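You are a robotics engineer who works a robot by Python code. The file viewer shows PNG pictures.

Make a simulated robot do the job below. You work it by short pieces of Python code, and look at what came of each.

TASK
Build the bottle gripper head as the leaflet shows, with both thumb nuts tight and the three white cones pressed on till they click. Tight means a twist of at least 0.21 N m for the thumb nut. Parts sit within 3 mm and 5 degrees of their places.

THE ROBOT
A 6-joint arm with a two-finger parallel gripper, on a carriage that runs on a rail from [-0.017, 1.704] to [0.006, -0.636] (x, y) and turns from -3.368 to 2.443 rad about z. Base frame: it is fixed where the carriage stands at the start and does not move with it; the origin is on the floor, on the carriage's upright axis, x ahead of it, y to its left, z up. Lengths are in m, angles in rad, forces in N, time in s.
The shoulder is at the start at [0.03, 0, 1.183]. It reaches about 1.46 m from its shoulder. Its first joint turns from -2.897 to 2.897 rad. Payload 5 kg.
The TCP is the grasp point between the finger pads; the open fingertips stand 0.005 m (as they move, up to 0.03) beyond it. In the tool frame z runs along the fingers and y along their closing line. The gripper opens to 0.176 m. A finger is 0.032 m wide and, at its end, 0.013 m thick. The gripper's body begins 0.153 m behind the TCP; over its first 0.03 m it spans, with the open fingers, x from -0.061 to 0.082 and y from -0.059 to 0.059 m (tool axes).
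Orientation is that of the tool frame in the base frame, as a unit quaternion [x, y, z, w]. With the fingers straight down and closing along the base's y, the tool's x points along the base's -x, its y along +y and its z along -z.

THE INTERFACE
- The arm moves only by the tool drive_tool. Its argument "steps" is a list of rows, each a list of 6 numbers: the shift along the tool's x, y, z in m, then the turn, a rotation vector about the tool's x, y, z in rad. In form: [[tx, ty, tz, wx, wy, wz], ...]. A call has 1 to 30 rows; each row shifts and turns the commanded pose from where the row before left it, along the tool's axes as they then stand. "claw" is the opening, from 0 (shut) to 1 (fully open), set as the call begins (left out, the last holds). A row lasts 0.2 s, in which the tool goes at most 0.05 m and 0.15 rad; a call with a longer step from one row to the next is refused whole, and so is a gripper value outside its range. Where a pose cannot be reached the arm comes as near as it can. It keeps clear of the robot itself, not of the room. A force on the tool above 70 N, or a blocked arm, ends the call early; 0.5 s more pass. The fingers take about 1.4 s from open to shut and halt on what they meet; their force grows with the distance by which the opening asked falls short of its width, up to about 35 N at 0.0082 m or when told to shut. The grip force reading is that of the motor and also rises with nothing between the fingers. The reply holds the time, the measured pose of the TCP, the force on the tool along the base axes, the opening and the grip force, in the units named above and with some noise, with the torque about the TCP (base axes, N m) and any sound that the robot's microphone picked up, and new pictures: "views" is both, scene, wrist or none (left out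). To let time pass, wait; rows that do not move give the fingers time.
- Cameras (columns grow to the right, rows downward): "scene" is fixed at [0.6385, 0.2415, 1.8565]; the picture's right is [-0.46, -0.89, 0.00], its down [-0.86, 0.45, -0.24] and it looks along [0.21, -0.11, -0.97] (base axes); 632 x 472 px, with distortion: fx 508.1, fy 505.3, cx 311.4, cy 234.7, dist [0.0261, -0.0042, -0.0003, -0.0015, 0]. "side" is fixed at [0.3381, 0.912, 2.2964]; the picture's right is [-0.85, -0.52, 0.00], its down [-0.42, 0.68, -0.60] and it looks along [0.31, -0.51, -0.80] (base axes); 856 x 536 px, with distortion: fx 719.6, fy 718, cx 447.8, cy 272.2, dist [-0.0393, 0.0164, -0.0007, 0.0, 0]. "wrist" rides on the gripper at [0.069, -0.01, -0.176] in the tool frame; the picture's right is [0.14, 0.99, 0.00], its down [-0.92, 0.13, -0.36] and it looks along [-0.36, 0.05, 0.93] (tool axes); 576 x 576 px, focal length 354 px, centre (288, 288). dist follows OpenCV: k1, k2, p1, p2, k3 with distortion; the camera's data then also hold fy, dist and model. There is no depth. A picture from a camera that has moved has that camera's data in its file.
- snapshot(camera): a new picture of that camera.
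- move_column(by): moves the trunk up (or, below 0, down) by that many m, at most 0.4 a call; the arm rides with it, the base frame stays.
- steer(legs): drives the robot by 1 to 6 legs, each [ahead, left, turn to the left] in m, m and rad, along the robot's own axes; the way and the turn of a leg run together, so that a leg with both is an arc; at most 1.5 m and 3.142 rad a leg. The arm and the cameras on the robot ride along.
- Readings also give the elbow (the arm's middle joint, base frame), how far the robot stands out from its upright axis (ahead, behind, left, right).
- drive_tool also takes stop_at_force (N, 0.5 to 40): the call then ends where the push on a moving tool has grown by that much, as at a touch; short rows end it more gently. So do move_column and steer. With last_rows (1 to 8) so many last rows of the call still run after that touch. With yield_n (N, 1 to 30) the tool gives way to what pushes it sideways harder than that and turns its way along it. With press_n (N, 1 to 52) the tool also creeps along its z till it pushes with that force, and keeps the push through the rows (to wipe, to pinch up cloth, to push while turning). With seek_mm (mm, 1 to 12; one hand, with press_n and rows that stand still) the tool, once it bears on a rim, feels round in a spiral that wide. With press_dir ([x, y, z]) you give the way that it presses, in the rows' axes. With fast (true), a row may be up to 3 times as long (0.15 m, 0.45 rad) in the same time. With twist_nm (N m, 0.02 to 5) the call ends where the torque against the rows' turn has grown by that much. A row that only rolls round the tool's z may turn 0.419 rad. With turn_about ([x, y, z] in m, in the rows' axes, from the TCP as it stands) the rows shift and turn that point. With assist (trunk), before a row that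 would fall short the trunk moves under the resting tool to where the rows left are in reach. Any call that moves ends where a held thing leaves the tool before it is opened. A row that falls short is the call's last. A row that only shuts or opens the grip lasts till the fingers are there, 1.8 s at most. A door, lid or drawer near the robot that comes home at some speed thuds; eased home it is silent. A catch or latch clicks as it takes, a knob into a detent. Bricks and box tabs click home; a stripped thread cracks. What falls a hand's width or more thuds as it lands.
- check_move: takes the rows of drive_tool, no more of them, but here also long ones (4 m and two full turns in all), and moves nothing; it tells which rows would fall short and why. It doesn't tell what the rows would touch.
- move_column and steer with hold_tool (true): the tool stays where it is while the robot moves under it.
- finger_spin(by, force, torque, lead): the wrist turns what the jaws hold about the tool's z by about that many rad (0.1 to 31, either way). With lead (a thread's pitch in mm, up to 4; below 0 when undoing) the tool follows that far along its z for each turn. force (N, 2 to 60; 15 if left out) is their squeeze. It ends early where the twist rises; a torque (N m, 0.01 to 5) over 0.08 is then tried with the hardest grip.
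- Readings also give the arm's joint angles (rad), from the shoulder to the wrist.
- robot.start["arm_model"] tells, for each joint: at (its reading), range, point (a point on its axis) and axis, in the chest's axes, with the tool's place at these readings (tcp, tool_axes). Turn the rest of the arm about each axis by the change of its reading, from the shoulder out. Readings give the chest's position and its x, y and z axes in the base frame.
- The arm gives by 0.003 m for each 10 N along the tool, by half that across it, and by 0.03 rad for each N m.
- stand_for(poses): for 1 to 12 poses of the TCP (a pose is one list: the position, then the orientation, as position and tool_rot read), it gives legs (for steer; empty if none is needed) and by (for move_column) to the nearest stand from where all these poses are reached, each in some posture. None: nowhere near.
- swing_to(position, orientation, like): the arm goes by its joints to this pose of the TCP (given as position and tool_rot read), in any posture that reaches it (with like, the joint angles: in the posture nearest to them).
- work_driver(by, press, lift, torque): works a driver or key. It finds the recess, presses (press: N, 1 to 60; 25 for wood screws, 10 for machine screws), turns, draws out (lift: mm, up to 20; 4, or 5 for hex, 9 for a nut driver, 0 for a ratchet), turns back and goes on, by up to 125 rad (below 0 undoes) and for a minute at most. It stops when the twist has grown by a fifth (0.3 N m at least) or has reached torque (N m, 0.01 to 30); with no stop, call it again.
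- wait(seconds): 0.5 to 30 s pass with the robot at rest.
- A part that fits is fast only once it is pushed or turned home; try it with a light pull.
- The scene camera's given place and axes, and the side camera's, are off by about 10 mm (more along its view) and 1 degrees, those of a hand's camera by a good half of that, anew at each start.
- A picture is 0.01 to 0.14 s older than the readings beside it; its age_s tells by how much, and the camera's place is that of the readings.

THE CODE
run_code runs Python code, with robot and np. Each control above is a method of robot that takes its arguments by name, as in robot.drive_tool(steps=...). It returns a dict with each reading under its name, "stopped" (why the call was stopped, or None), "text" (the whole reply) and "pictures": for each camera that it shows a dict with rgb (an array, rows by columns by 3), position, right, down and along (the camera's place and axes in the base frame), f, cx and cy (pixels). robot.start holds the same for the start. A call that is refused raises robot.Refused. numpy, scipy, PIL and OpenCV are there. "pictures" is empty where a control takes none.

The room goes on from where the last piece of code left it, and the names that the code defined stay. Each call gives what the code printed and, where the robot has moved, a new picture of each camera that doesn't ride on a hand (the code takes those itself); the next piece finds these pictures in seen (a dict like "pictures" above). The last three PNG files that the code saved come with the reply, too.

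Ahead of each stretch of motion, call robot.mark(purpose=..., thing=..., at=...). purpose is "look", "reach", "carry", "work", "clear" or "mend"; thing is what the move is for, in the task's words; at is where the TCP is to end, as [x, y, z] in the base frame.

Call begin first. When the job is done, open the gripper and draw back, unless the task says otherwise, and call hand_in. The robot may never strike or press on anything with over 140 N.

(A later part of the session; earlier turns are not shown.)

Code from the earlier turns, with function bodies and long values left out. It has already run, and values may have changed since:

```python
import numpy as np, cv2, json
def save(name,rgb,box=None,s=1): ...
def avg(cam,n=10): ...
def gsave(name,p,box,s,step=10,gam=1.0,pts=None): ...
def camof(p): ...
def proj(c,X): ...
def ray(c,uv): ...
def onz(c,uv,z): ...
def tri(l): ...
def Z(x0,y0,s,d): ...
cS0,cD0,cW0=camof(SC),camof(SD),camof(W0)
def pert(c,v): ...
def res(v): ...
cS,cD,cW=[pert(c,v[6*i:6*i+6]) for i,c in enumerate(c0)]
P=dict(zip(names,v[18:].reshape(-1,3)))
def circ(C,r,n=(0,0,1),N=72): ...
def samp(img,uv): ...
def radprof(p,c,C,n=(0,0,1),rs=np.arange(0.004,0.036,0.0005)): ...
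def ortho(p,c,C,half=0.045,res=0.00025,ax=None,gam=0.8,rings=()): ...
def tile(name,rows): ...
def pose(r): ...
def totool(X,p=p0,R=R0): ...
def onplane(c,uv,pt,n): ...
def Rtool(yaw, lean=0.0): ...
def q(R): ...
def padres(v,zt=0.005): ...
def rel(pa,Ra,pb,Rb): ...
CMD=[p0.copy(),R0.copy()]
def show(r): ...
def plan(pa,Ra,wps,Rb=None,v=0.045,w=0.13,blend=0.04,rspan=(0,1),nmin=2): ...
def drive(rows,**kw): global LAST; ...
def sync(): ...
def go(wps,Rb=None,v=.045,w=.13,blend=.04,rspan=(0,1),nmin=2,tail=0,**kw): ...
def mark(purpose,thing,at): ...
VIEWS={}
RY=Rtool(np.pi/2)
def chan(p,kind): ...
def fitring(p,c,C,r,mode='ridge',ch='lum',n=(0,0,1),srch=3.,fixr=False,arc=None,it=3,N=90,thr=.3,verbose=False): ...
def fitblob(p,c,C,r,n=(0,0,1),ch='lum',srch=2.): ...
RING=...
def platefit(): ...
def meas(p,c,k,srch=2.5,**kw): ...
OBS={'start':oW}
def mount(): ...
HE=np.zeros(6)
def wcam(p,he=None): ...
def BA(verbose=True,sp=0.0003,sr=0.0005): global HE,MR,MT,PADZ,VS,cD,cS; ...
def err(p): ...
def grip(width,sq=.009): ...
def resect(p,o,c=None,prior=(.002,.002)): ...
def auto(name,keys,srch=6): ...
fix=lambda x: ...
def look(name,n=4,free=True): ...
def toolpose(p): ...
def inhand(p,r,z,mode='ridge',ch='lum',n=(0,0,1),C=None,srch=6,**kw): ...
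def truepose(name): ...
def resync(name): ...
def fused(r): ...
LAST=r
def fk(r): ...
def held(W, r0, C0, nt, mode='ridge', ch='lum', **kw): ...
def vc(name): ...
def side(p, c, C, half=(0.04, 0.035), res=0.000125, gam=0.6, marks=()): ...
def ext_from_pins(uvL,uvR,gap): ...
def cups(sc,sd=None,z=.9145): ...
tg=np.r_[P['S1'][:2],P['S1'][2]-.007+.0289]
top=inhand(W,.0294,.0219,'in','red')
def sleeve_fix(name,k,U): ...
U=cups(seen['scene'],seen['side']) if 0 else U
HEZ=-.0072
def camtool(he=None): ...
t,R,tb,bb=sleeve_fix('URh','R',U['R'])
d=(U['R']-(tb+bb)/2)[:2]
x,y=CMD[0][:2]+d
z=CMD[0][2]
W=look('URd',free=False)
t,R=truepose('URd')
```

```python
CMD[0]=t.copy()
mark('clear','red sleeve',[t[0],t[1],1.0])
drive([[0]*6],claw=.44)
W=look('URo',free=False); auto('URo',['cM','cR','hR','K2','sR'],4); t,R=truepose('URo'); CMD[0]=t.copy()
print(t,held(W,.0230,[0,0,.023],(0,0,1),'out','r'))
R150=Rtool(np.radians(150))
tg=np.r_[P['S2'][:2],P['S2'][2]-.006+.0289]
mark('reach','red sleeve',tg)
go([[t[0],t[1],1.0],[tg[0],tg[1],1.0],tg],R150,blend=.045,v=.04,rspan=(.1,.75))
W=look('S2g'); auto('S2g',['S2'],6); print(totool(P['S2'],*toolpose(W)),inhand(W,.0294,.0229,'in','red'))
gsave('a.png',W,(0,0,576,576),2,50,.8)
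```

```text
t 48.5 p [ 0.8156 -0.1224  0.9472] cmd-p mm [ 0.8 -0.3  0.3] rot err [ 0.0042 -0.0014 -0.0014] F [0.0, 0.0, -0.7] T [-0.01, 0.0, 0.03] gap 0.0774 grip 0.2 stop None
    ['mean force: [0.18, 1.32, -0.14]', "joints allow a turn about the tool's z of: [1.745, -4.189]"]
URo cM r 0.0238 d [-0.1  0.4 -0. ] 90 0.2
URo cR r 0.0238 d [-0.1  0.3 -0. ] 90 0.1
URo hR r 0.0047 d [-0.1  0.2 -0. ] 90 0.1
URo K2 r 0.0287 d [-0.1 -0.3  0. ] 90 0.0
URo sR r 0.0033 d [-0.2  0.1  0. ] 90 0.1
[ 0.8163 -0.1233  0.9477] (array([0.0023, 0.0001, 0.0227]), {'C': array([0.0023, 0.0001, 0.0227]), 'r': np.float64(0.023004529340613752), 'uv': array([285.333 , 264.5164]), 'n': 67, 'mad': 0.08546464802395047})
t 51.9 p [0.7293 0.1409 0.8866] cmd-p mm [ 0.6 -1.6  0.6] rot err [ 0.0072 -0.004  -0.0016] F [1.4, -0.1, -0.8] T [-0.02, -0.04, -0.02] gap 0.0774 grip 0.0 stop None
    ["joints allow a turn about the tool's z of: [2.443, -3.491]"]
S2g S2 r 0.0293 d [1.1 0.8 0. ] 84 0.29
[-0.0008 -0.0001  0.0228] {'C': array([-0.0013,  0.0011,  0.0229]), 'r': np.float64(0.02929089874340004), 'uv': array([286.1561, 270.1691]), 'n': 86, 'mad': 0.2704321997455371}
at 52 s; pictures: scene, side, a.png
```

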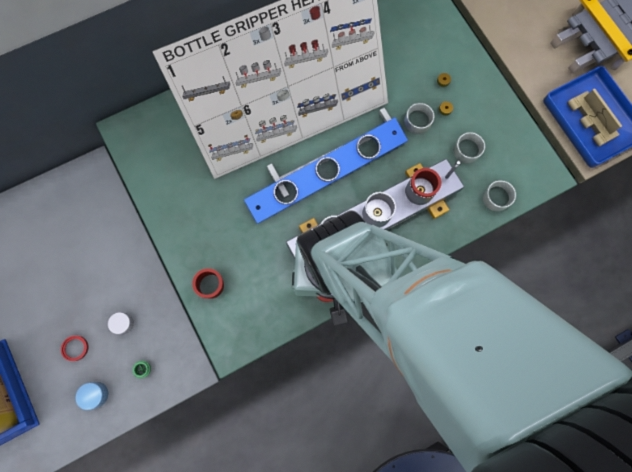

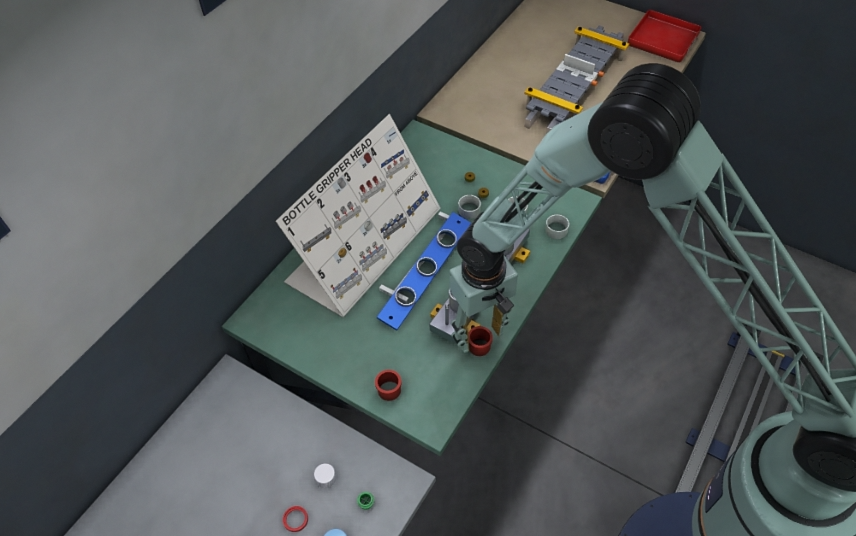

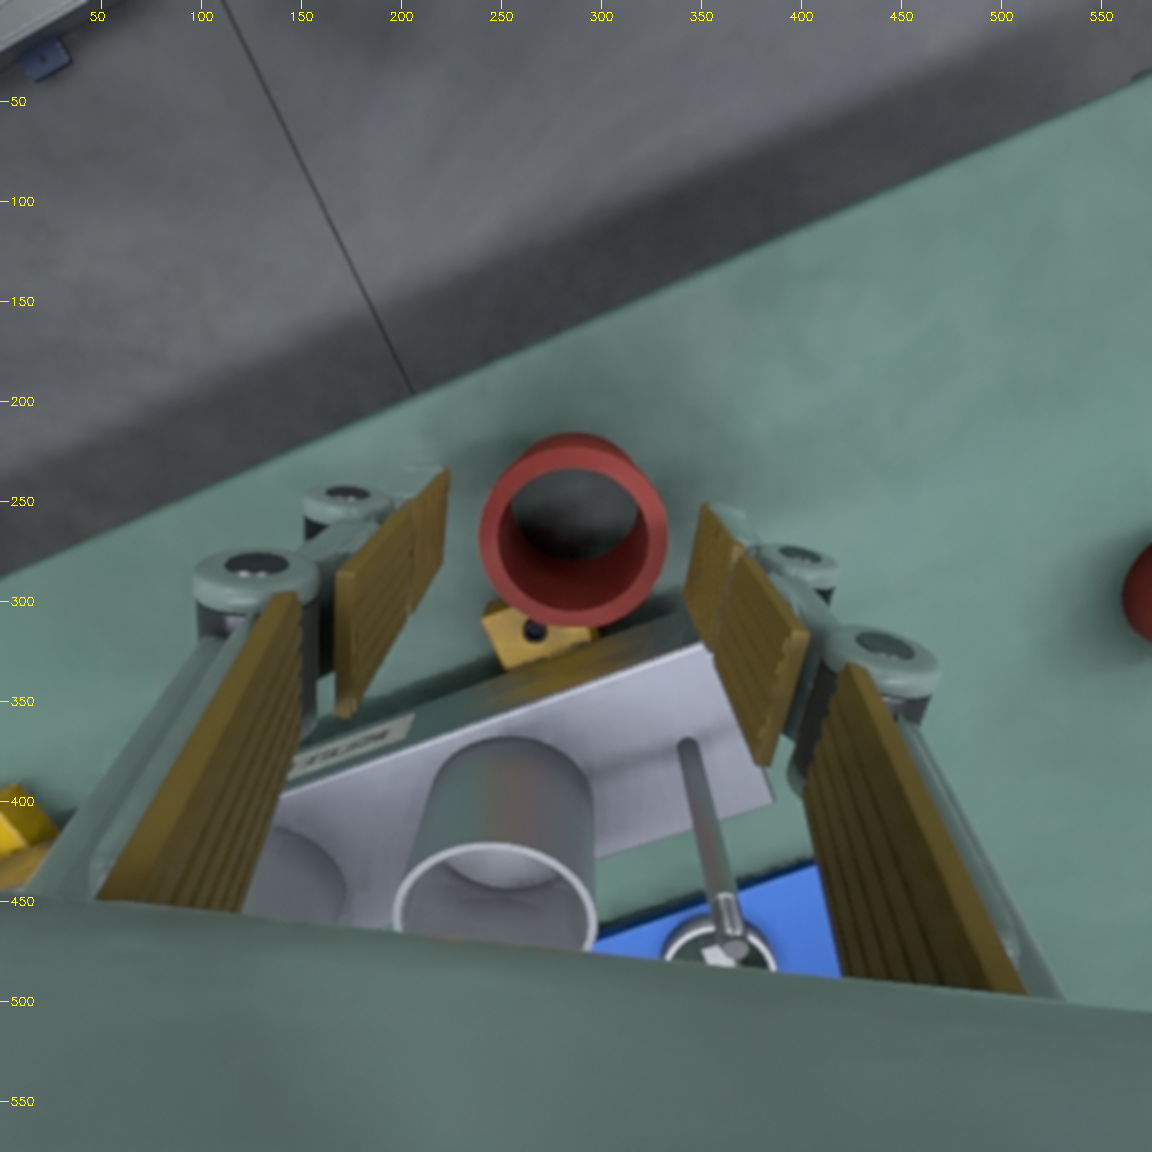

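```python
f=inhand(W,.0294,.0229,'in','red'); CMD[0]=np.r_[P['S2'][:2],CMD[0][2]]-(CMD[1]@f['C'])*[1,1,0]
tg=np.r_[P['S2'][:2],CMD[0][2]]
drive([rel(CMD[0],CMD[1],tg,CMD[1]),[0]*6,[0]*6],claw=.050/.176)
W=look('S2c'); top=inhand(W,.0294,.0229,'in','red'); print(top)
if abs(LAST['finger_gap']-.058)<.003:
    xy=U['M'][:2]-(RY@top['C'])[:2]
    mark('carry','red sleeve',[xy[0],xy[1],.9465])
    go([[tg[0],tg[1],1.015],[xy[0]-.01,xy[1]+.02,1.025],[xy[0],xy[1],.992]],RY,blend=.05,rspan=(.3,.9))
    W=look('UMh'); gsave('a.png',W,(0,0,576,576),2,50,.8)
    for k in 'LMR': P['U'+k]=U[k].copy(); RING['U'+k]=RING['C1']
    auto('UMh',['nL','nM','cM','cL','UL'],4)
```

```text
t 52.6 p [0.7317 0.1398 0.8857] cmd-p mm [-1.8 -0.5  1.5] rot err [ 0.0014 -0.0024 -0.0016] F [-0.8, 0.1, -1.0] T [0.01, -0.01, 0.0] gap 0.0585 grip 26.5 stop None
    ['mean force: [0.02, -0.42, -0.27]', "joints allow a turn about the tool's z of: [2.443, -3.491]"]
{'C': array([-0.0001,  0.0002,  0.0229]), 'r': np.float64(0.02931966182478634), 'uv': array([284.9054, 268.1097]), 'n': 85, 'mad': 0.2886232932623709}
t 56.2 p [ 0.8173 -0.018   0.991 ] cmd-p mm [-1.9 -2.1  1. ] rot err [ 0.0028 -0.0057  0.0014] F [-0.6, -0.4, -0.1] T [-0.04, 0.02, -0.01] gap 0.0585 grip 25.6 stop None
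    ["joints allow a turn about the tool's z of: [1.571, -4.363]"]
UMh nL r 0.0035 d [ 0.1 -0.6  0. ] 90 0.09
UMh nM r 0.0032 d [-0.2 -0.6  0. ] 90 0.01
UMh cM r 0.0238 d [-0.2 -0.7 -0. ] 90 0.1
UMh cL r 0.0238 d [-0.1 -0.8 -0. ] 90 0.1
UMh UL r 0.0282 d [ 0.4 -1.2  0. ] 90 0.19
at 56 s; pictures: scene, side, a.png
```

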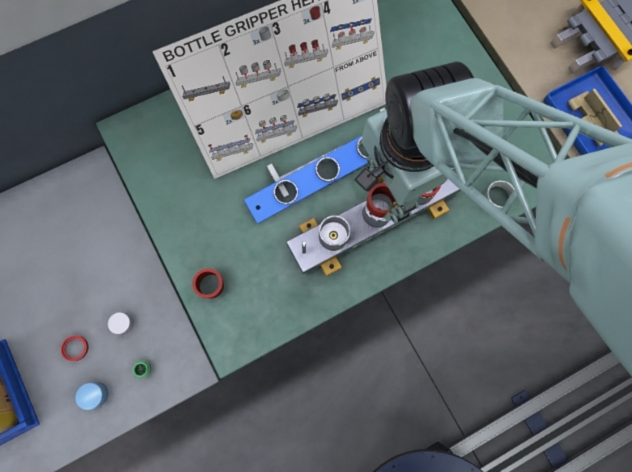

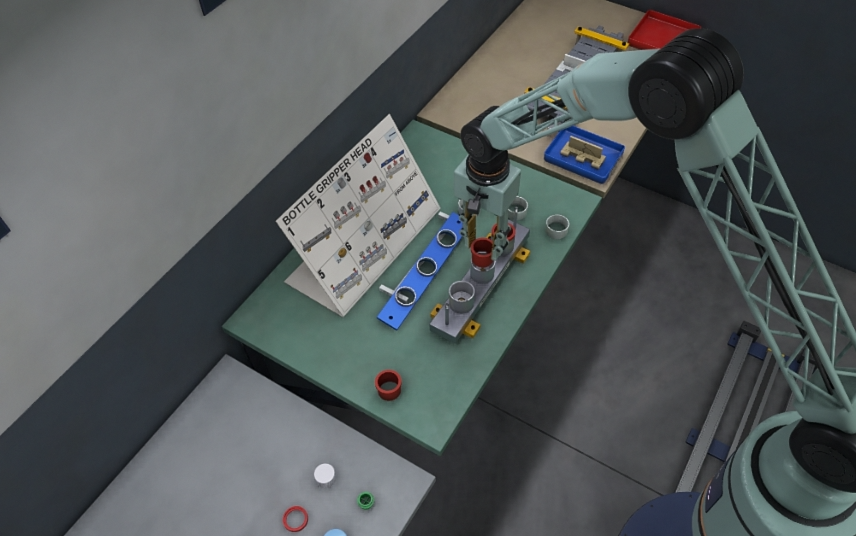

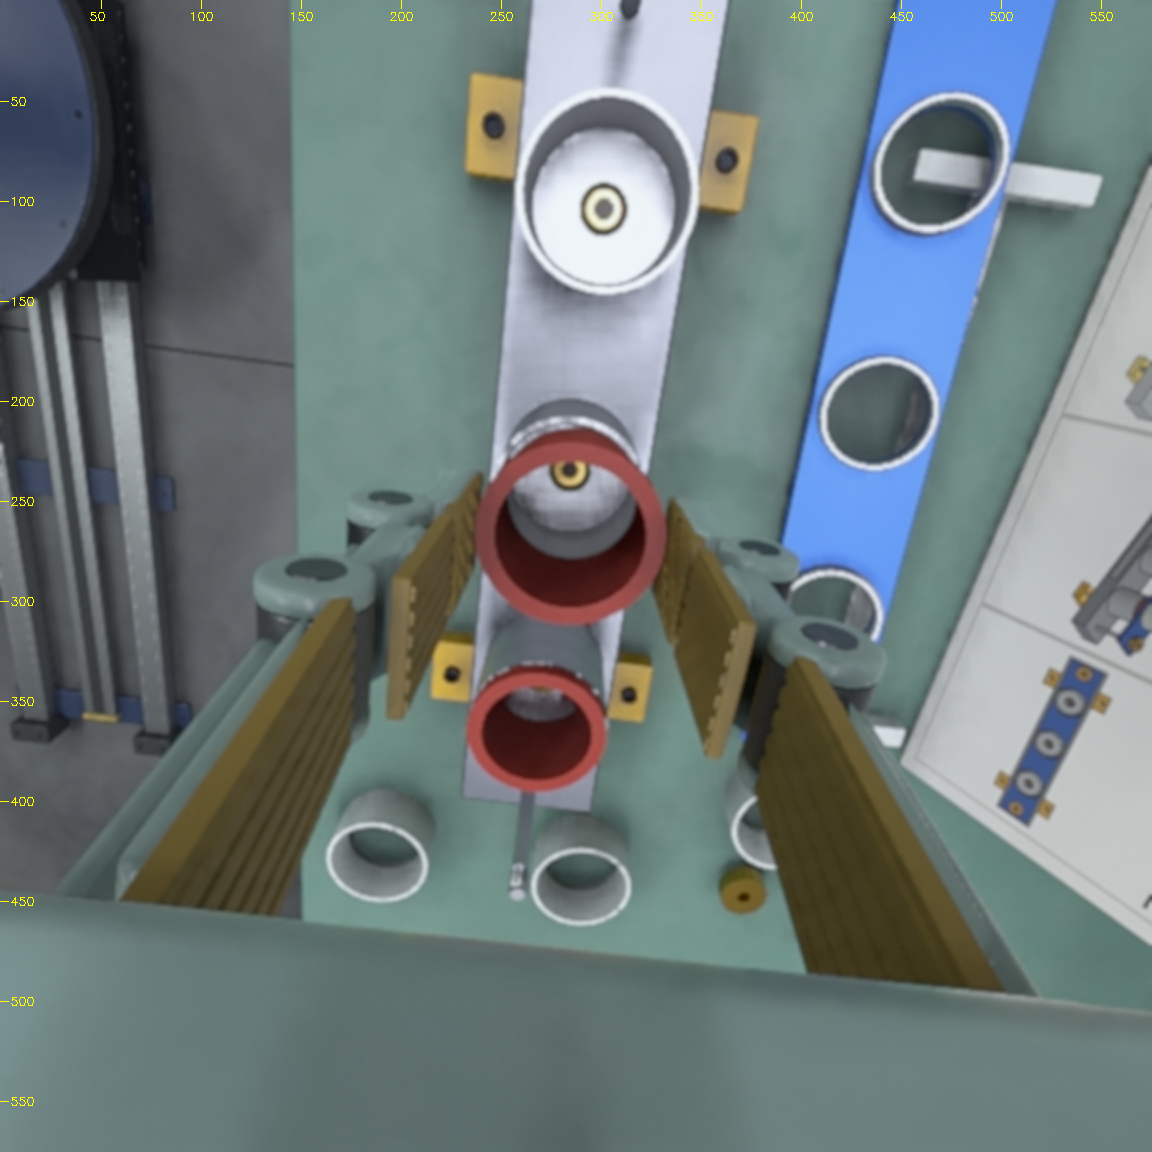

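```python
auto('UMh',['nL','nM','cM','cL','K2','K3'],4); OBS['UMh'].update(Z(0,0,2,dict(fFL=(727,160),fNR=(452,674),fFR=(629,694),N1=(744,897))))
def sleeve_fix(name,k,U,zt=.0229):
    W=VIEWS[name]; t,R=truepose(name); c=vc(name)
    top=inhand(W,.0294,zt,'in','red')
    bot=inhand(W,.023,zt+.0445,'out','red',srch=4,fixr=True,arc=lambda d:d[:,0]<.003)
    print('top',top['C'],top['r'],'bottom',bot['C'],bot['mad'])
    print('top in base',t+R@top['C'],'bottom',t+R@bot['C'],'cup',U,'nipple',P['n'+k],'tcp',t)
    return t,R,t+R@top['C'],t+R@bot['C']
t,R,tb,bb=sleeve_fix('UMh','M',U['M'])
d=((U['M']+P['nM'])/2-(tb+bb)/2)[:2]; print(d); assert np.abs(d).max()<.004
CMD[0]=t.copy(); x,y=CMD[0][:2]+d; z=CMD[0][2]
go([[x,y,z-.005],[x,y,.942]],v=.005,stop_at_force=7,blend=.003)
W=look('UMd',free=False); gsave('a.png',W,(200,180,380,360),5,10,.8)
auto('UMd',['cM','cL','K2','K3'],4); t,R=truepose('UMd'); print(t,held(W,.0230,[0,0,.023],(0,0,1),'out','r')[0])
```

```text
UMh nL r 0.0035 d [ 0.1 -0.6  0. ] 90 0.09
UMh nM r 0.0032 d [-0.2 -0.6  0. ] 90 0.01
UMh cM r 0.0238 d [-0.2 -0.7 -0. ] 90 0.1
UMh cL r 0.0238 d [-0.1 -0.8 -0. ] 90 0.1
UMh K2 r 0.0286 d [-0.5 -1.   0. ] 90 0.0
UMh K3 r 0.0286 d [-0.6 -0.8  0. ] 90 0.0
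top [-0.0004  0.0003  0.0229] 0.02938333557242898 bottom [-0.0007  0.0002  0.0674] 0.21265347899489767
top in base [ 0.8171 -0.0187  0.9694] bottom [ 0.8169 -0.0191  0.9249] cup [ 0.8156 -0.0202  0.9153] nipple [ 0.8157 -0.0196  0.875 ] tcp [ 0.817  -0.0183  0.9923]
[-0.0014 -0.001 ]
t 59.3 p [ 0.8152 -0.02    0.9466] cmd-p mm [ 0.4  0.7 -4.6] rot err [ 0.0028 -0.0028 -0.    ] F [-0.6, 0.8, 1.7] T [0.03, 0.06, 0.0] gap 0.0585 grip 26.4 stop stopped in row 13: the force on the tool changed by as much as was asked; the commanded pose now lies on the row's line, as far along as the tool got
    ["joints allow a turn about the tool's z of: [1.571, -4.363]", "stopped in row 13: the force on the tool changed by as much as was asked; the commanded pose now lies on the row's line, as far along as the tool got"]
UMd cM r 0.0238 d [-0.5  0.1 -0.1] 90 0.1
UMd cL r 0.0238 d [-0.5 -0.1 -0.1] 90 0.19
UMd K2 r 0.0285 d [-0.3  0.3  0. ] 48 0.01
UMd K3 r 0.0285 d [-0.2  0.1  0. ] 48 0.02
[ 0.8157 -0.0202  0.9474] [0.0002 0.     0.0211]
at 59 s; pictures: scene, side, a.png
```

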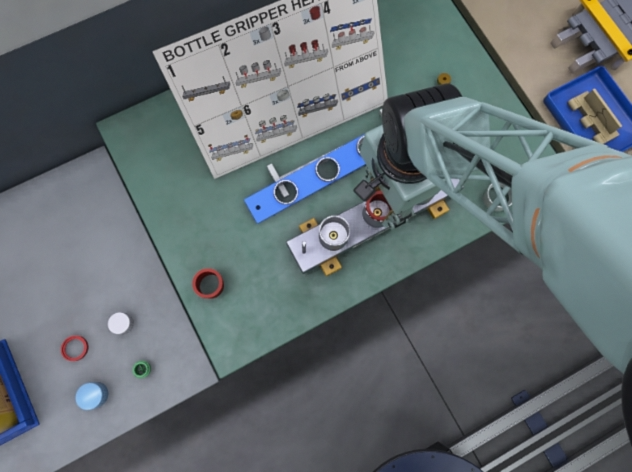

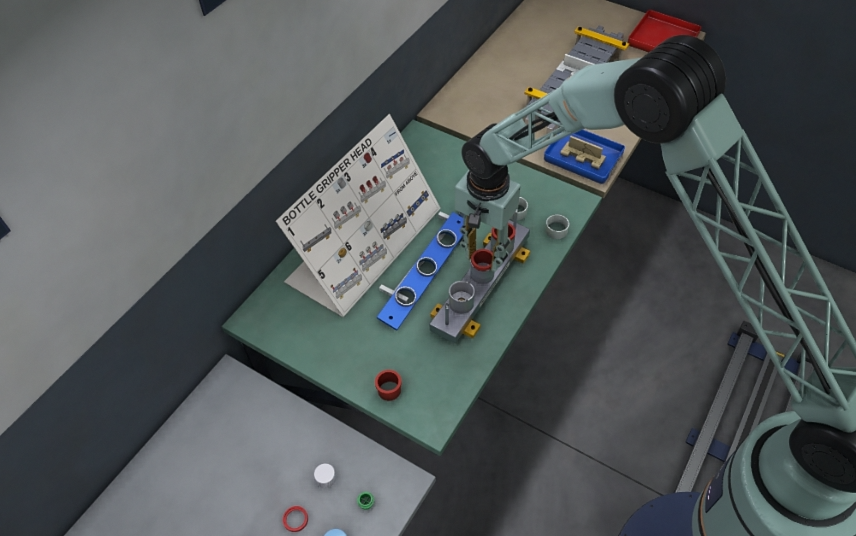

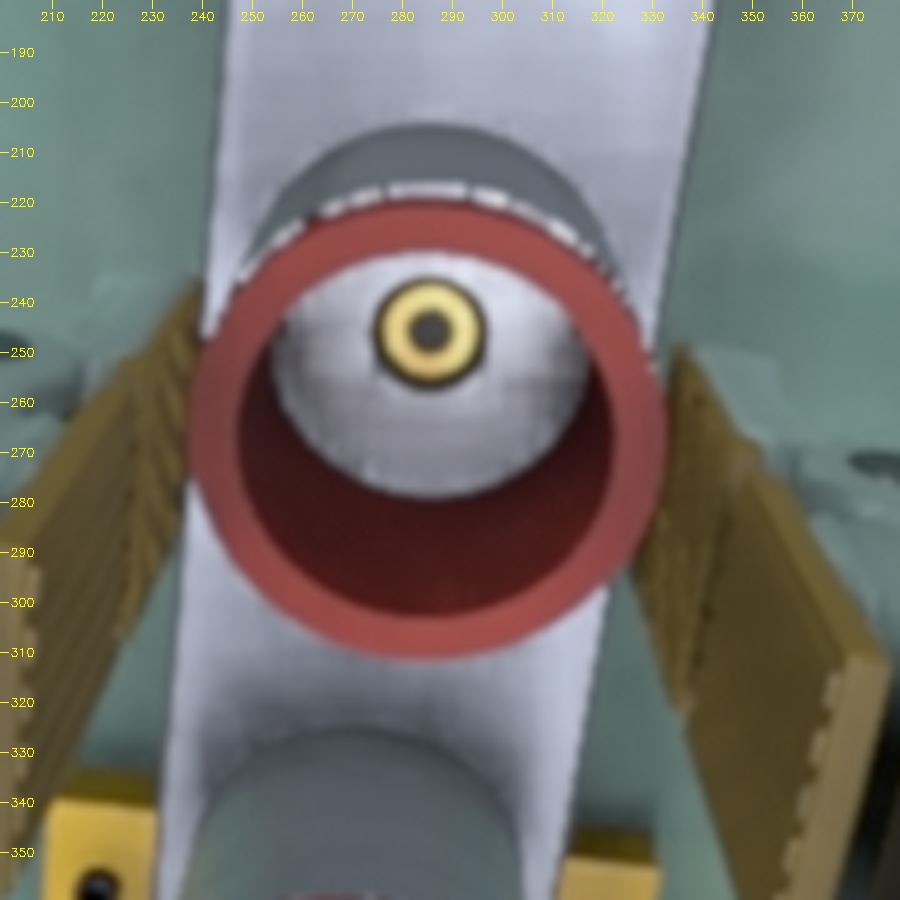

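```python
CMD[0]=t.copy()
mark('clear','red sleeve',[t[0],t[1],1.0])
drive([[0]*6],claw=.46)
tg=np.r_[P['S3'][:2],P['S3'][2]-.006+.0289]
mark('reach','red sleeve',tg)
go([[t[0],t[1],1.005],[tg[0],tg[1],.99],tg],RY,blend=.05,v=.045)
W=look('S3g'); f=inhand(W,.0294,.0229,'in','red'); print(f, held(W,.0230,f['C'],(0,0,1),'out','r')[0])
assert np.abs(f['C'][:2]).max()<.005
CMD[0]=np.r_[P['S3'][:2],CMD[0][2]]-(CMD[1]@f['C'])*[1,1,0]
drive([rel(CMD[0],CMD[1],tg,CMD[1]),[0]*6,[0]*6],claw=.050/.176)
W=look('S3c'); top=inhand(W,.0294,.0229,'in','red'); print(top)
if abs(LAST['finger_gap']-.058)<.003:
    xy=U['L'][:2]-(RY@top['C'])[:2]
    mark('carry','red sleeve',[xy[0],xy[1],.9465])
    go([[tg[0],tg[1],1.04],[xy[0],xy[1],1.04],[xy[0],xy[1],.992]],RY,blend=.04)
    W=look('ULh'); gsave('a.png',W,(0,0,576,576),2,50,.8)
    auto('ULh',['nL','hL','cL','cM','sL'],4)
```

```text
t 60.1 p [ 0.8141 -0.0198  0.9459] cmd-p mm [ 1.6 -0.4  1.5] rot err [ 0.0028 -0.0028 -0.    ] F [0.0, 0.4, -0.9] T [0.02, -0.06, 0.0] gap 0.0812 grip 0.0 stop None
    ['mean force: [0.19, -0.25, -0.17]', "joints allow a turn about the tool's z of: [1.571, -4.363]"]
t 63.2 p [0.8462 0.3446 0.8869] cmd-p mm [-0.2  0.7  0.7] rot err [ 0.0042 -0.0042 -0.    ] F [-0.7, -0.3, -0.5] T [0.0, -0.01, 0.0] gap 0.0812 grip 0.1 stop None
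    ["joints allow a turn about the tool's z of: [1.222, -4.712]"]
{'C': array([ 0.0014, -0.0006,  0.0229]), 'r': np.float64(0.029232110473970507), 'uv': array([283.9043, 265.5677]), 'n': 85, 'mad': 0.10478487119340882} [ 0.0013 -0.0007  0.0226]
t 64.2 p [0.8446 0.3463 0.8873] cmd-p mm [ 1.4 -1.   0.3] rot err [ 0.0042 -0.0042 -0.    ] F [-0.1, -0.6, 2.2] T [-0.01, 0.03, 0.03] gap 0.0582 grip 30.5 stop None
    ['mean force: [-0.12, -0.12, 1.7]', "joints allow a turn about the tool's z of: [1.222, -4.712]"]
{'C': array([-0.0005,  0.0002,  0.0229]), 'r': np.float64(0.029243371035744738), 'uv': array([284.8159, 268.6331]), 'n': 87, 'mad': 0.18305173318161475}
t 67.5 p [0.8106 0.0851 0.9927] cmd-p mm [ 3.5 -3.  -0.7] rot err [ 0.0028 -0.0028 -0.    ] F [-0.1, 0.5, 0.0] T [-0.02, 0.01, 0.01] gap 0.0582 grip 30.3 stop None
    ["joints allow a turn about the tool's z of: [1.396, -4.363]"]
ULh nL r 0.0032 d [ 0.7 -0.6  0. ] 90 0.09
ULh hL r 0.0046 d [ 0.6 -0.5  0.2] 90 0.02
ULh cL r 0.0238 d [ 0.4 -0.3  0.1] 90 0.08
ULh cM r 0.0236 d [0.6 0.1 0.2] 47 0.01
ULh sL r 0.0031 d [ 0.8 -0.3  0. ] 90 0.09
at 68 s; pictures: scene, side, a.png
```

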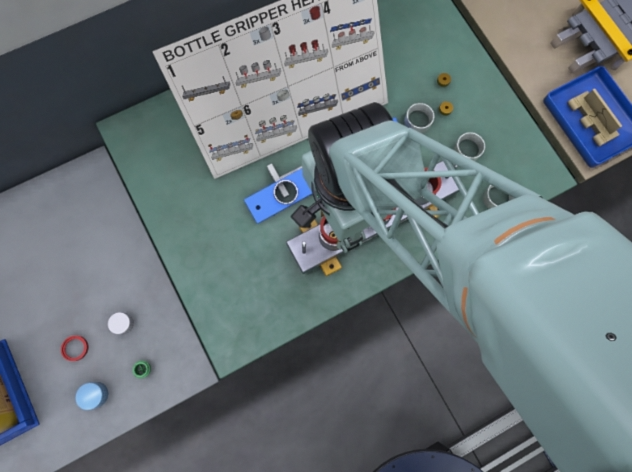

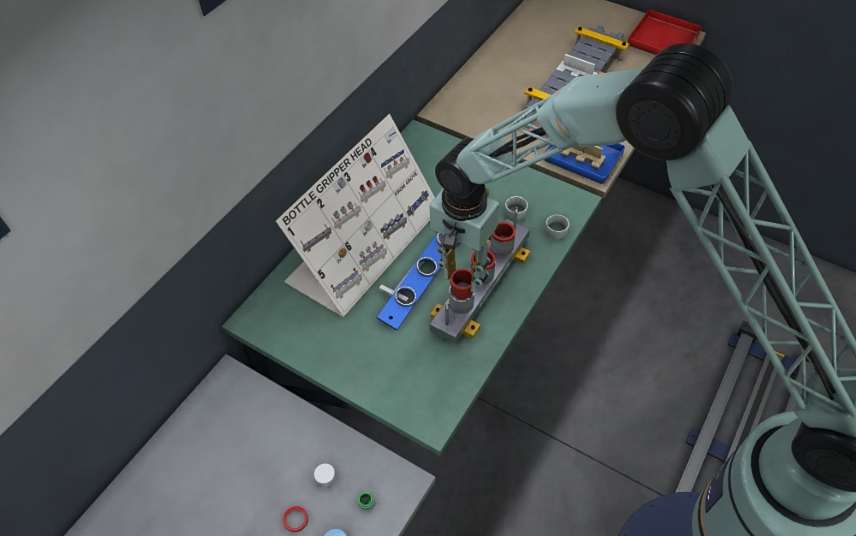

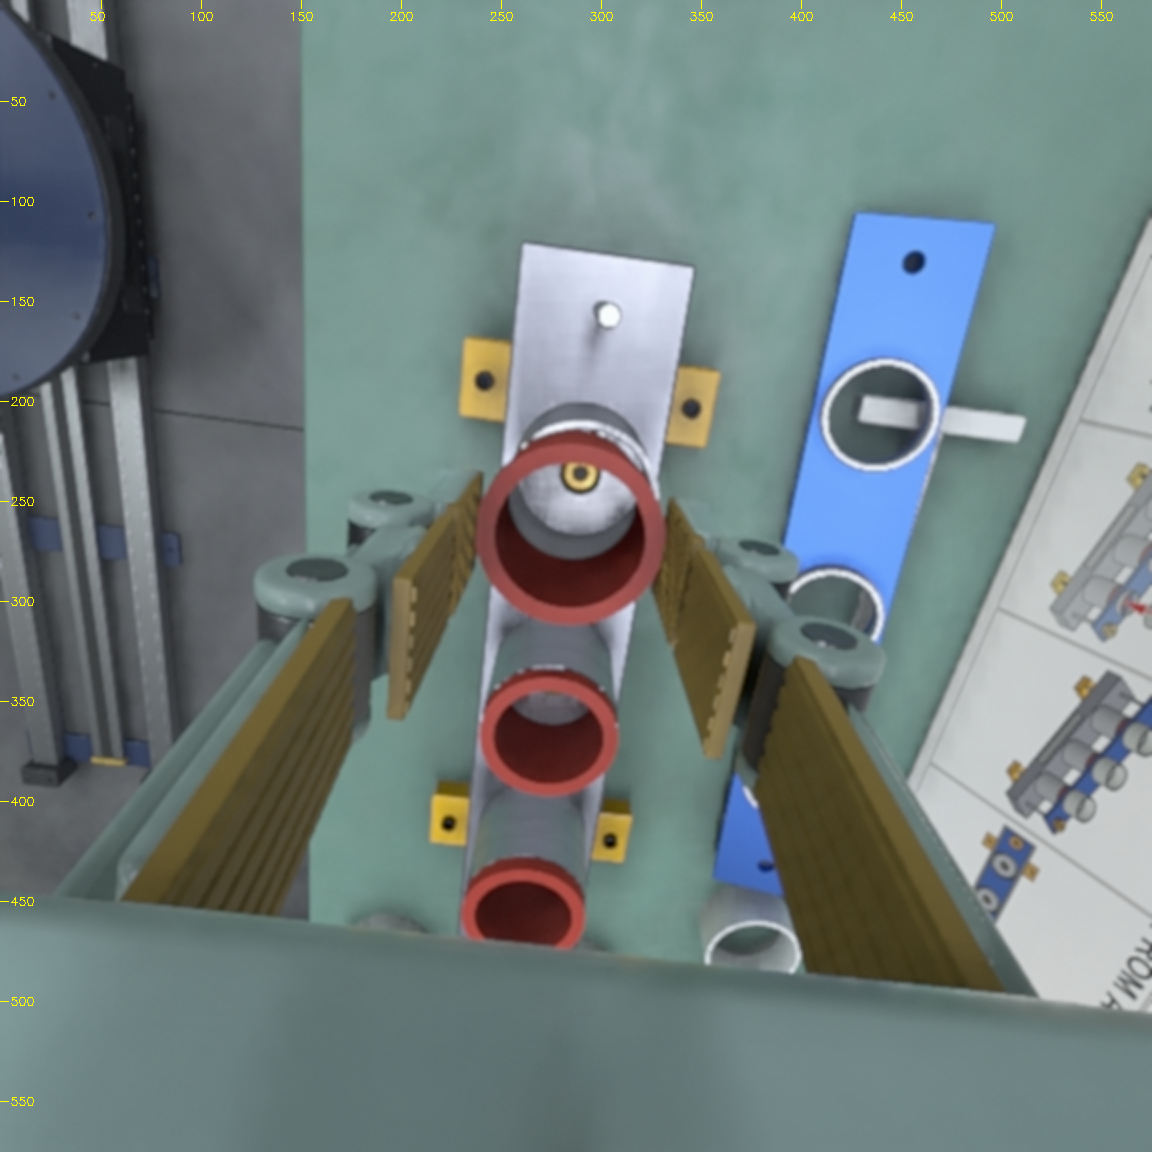

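```python
W['cmd']=None
OBS['ULh'].pop('cM',None); OBS['ULh'].update(Z(0,0,2,dict(fFL=(691,408),fNR=(449,823),fFR=(610,840),bNL=(523,243),bFL=(694,268),pNL=(856,212),pFL=(995,224))))
t,R,tb,bb=sleeve_fix('ULh','L',U['L'])
d=((U['L']+P['nL'])/2-(tb+bb)/2)[:2]; print(d); assert np.abs(d).max()<.006
CMD[0]=t.copy(); x,y=CMD[0][:2]+d; z=CMD[0][2]
go([[x,y,z-.003],[x,y,.942]],v=.005,stop_at_force=7,blend=.003)
W=look('ULd',free=False); gsave('a.png',W,(200,180,380,360),5,10,.8)
auto('ULd',['nL','hL','cL'],4); t,R=truepose('ULd'); print(t,held(W,.0230,[0,0,.023],(0,0,1),'out','r')[0])
```

```text
top [-0.0006  0.0002  0.0229] 0.029185289960204273 bottom [-0.0007  0.0009  0.0674] 0.20139312194260328
top in base [0.8111 0.0835 0.9699] bottom [0.8118 0.0832 0.9254] cup [0.8142 0.0817 0.9163] nipple [0.8146 0.0819 0.8748] tcp [0.811  0.0841 0.9928]
[ 0.003  -0.0015]
t 70.5 p [0.8151 0.0826 0.948 ] cmd-p mm [-1.1 -0.  -6. ] rot err [ 0.0028 -0.0028 -0.    ] F [-0.1, -0.2, 0.0] T [-0.04, 0.04, 0.03] gap 0.0582 grip 30.5 stop stopped in row 13: the force on the tool changed by as much as was asked; the commanded pose now lies on the row's line, as far along as the tool got
    ["joints allow a turn about the tool's z of: [1.396, -4.363]", "stopped in row 13: the force on the tool changed by as much as was asked; the commanded pose now lies on the row's line, as far along as the tool got"]
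ULd nL r 0.0034 d [-0.1 -0.4  0. ] 90 0.02
ULd hL r 0.0047 d [0.1 0.1 0. ] 90 0.09
ULd cL r 0.0239 d [-0.   0.1 -0. ] 90 0.11
[0.8152 0.0824 0.9478] [-0.0003  0.0001  0.0219]
at 71 s; pictures: scene, side, a.png
```

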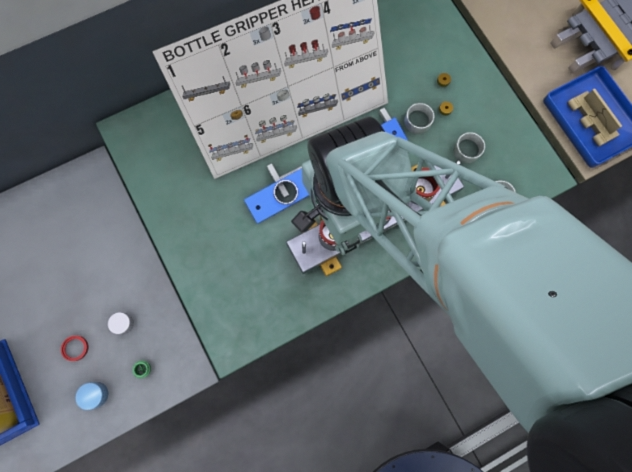

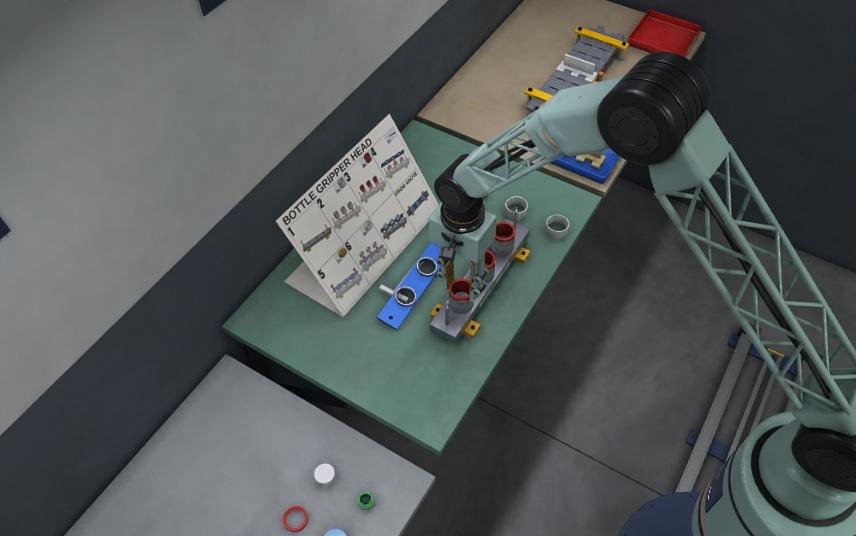

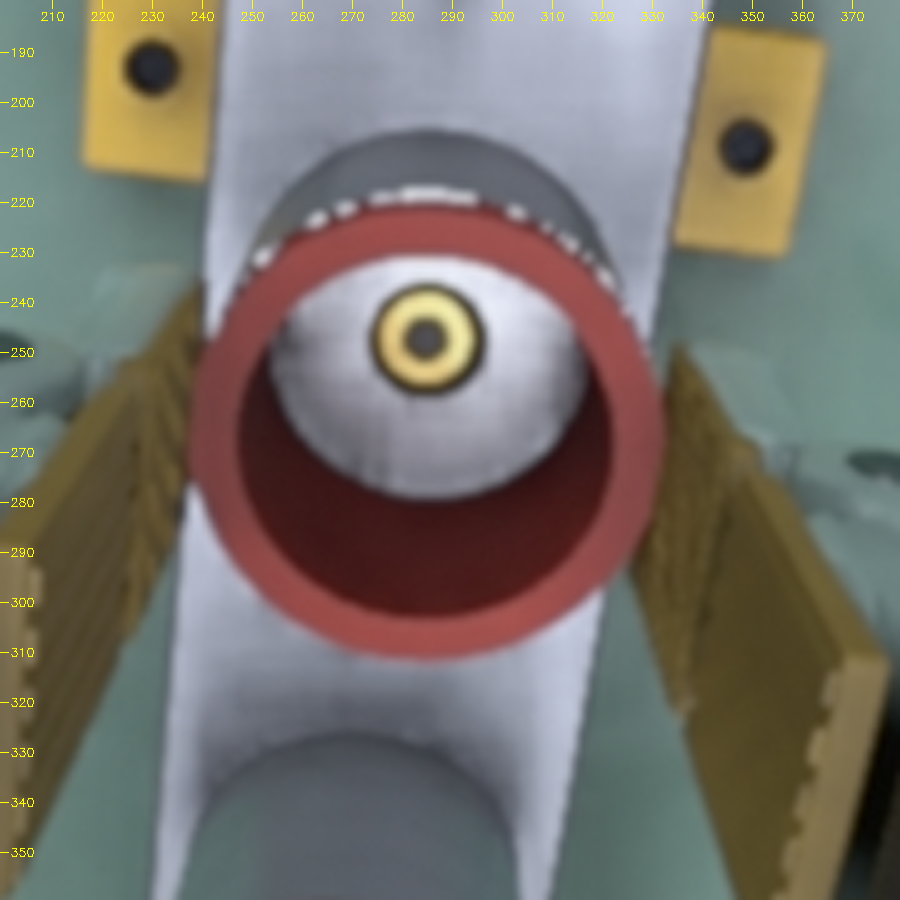

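```python
for k in 'LMR': P.pop('U'+k,None)
for k in ['URd','URo','UMd','ULd','nLd','nLe']: OBS.pop(k,None)
BA(sp=.0007,sr=.001,verbose=False)
for k in ['hL','hR','cL','cM','cR','pFL','pNL','pFR','pNR','sL','sR','nL','nM','nR','bNL','bFL','bNR','bFR','N1','N2','K1','K2','K3','lBL','lBR','lTL']: print(k,P[k])
ay=P['cL']-P['cR']; ay/=np.linalg.norm(ay)
wv=(P['pFL']-P['pNL']); print('width',np.linalg.norm(wv),np.linalg.norm(P['pFR']-P['pNR']),'holes',np.linalg.norm(P['hL']-P['hR']),'studs',np.linalg.norm(P['sL']-P['sR']))
ax_=wv-ay*(wv@ay); ax_/=np.linalg.norm(ax_); az=np.cross(ax_,ay); print(ax_,ay,az,np.degrees(np.arccos(az[2])))
PC=(P['hL']+P['hR'])/2; print('centre',PC,[((P[k]-PC)@np.c_[ax_,ay,az]) for k in ['cL','cM','cR','pFL','pNL','pFR','pNR']])
ims=[]
for nm in ['C2g','C3h','C3c']:
    c=vc(nm); C=(P['pFL']+P['pNL'])/2
    im=ortho(VIEWS[nm],c,C,half=(.045,.022),res=.0001,ax=(-ax_,-az),gam=.6)
    for z in range(0,12,2): cv2.line(im,(440,int((22+z)/.1)),(460,int((22+z)/.1)),(0,255,0),1)
    ims.append([im])
tile('a.png',ims)
tile('b.png',[[ortho(VIEWS[nm],vc(nm),[.985,0.04,.830],half=(.17,.06),res=.00025)] for nm in ['nMh','UMh','nRh']])
```

```text
rms 0.77 HE [-0.0008  0.0019  0.      0.0003 -0.0027 -0.0015] sd [0.0002 0.0003 0.004  0.001  0.0008 0.001 ] 
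VS [-0.0009 -0.0035  0.0033 -0.0068  0.0124 -0.0068  0.0003 -0.0029 -0.0069  0.0081  0.0001 -0.0024] 
pad [ 0.0157 -0.0404  0.0161  0.0176 -0.0436] {'start': (0.1761, np.float64(0.0043)), 'C3h': (0.0911, np.float64(0.0265))}
hL [0.9486 0.187  0.8326]
hR [ 0.96   -0.1484  0.8431]
cL [0.9489 0.1206 0.8438]
cM [0.9523 0.0193 0.8467]
cR [ 0.9558 -0.0819  0.8499]
pFL [0.976  0.2059 0.8381]
pNL [0.9204 0.2037 0.8236]
pFR [ 0.9867 -0.1635  0.854 ]
pNR [ 0.9338 -0.1687  0.8348]
sL [0.8137 0.1483 0.945 ]
sR [ 0.8171 -0.1876  0.9453]
nL [0.8146 0.0821 0.8748]
nM [ 0.8156 -0.0194  0.875 ]
nR [ 0.8165 -0.1207  0.8749]
bNL [0.7787 0.1689 0.8628]
bFL [0.8486 0.1697 0.8628]
bNR [ 0.7829 -0.2081  0.8627]
bFR [ 0.8521 -0.2074  0.8628]
N1 [ 0.9624 -0.2848  0.833 ]
N2 [ 1.0249 -0.3168  0.833 ]
K1 [ 0.9672 -0.2166  0.8476]
K2 [ 0.8575 -0.2775  0.8477]
K3 [ 0.7349 -0.2765  0.8477]
lBL [1.0519 0.2407 0.8228]
lBR [ 1.0358 -0.1796  0.8225]
lTL [1.2033 0.2343 1.0834]
width 0.05747253960810097 0.05653780243631496 holes 0.3357070567655999 studs 0.33595147846105405
[0.9671 0.0403 0.2512] [-0.0339  0.999  -0.03  ] [-0.2521  0.0205  0.9675] 14.653443896758956
centre [0.9543 0.0193 0.8378] [array([0.0003, 0.1012, 0.0092]), array([ 0.0003, -0.0002,  0.0091]), array([ 0.0003, -0.1016,  0.0092]), array([ 0.0285,  0.1857, -0.0014]), array([-0.029 ,  0.1857, -0.0014]), array([ 0.028 , -0.1842,  0.0037]), array([-0.0282, -0.187 , -0.0016])]
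at 71 s; pictures: a.png, b.png
```

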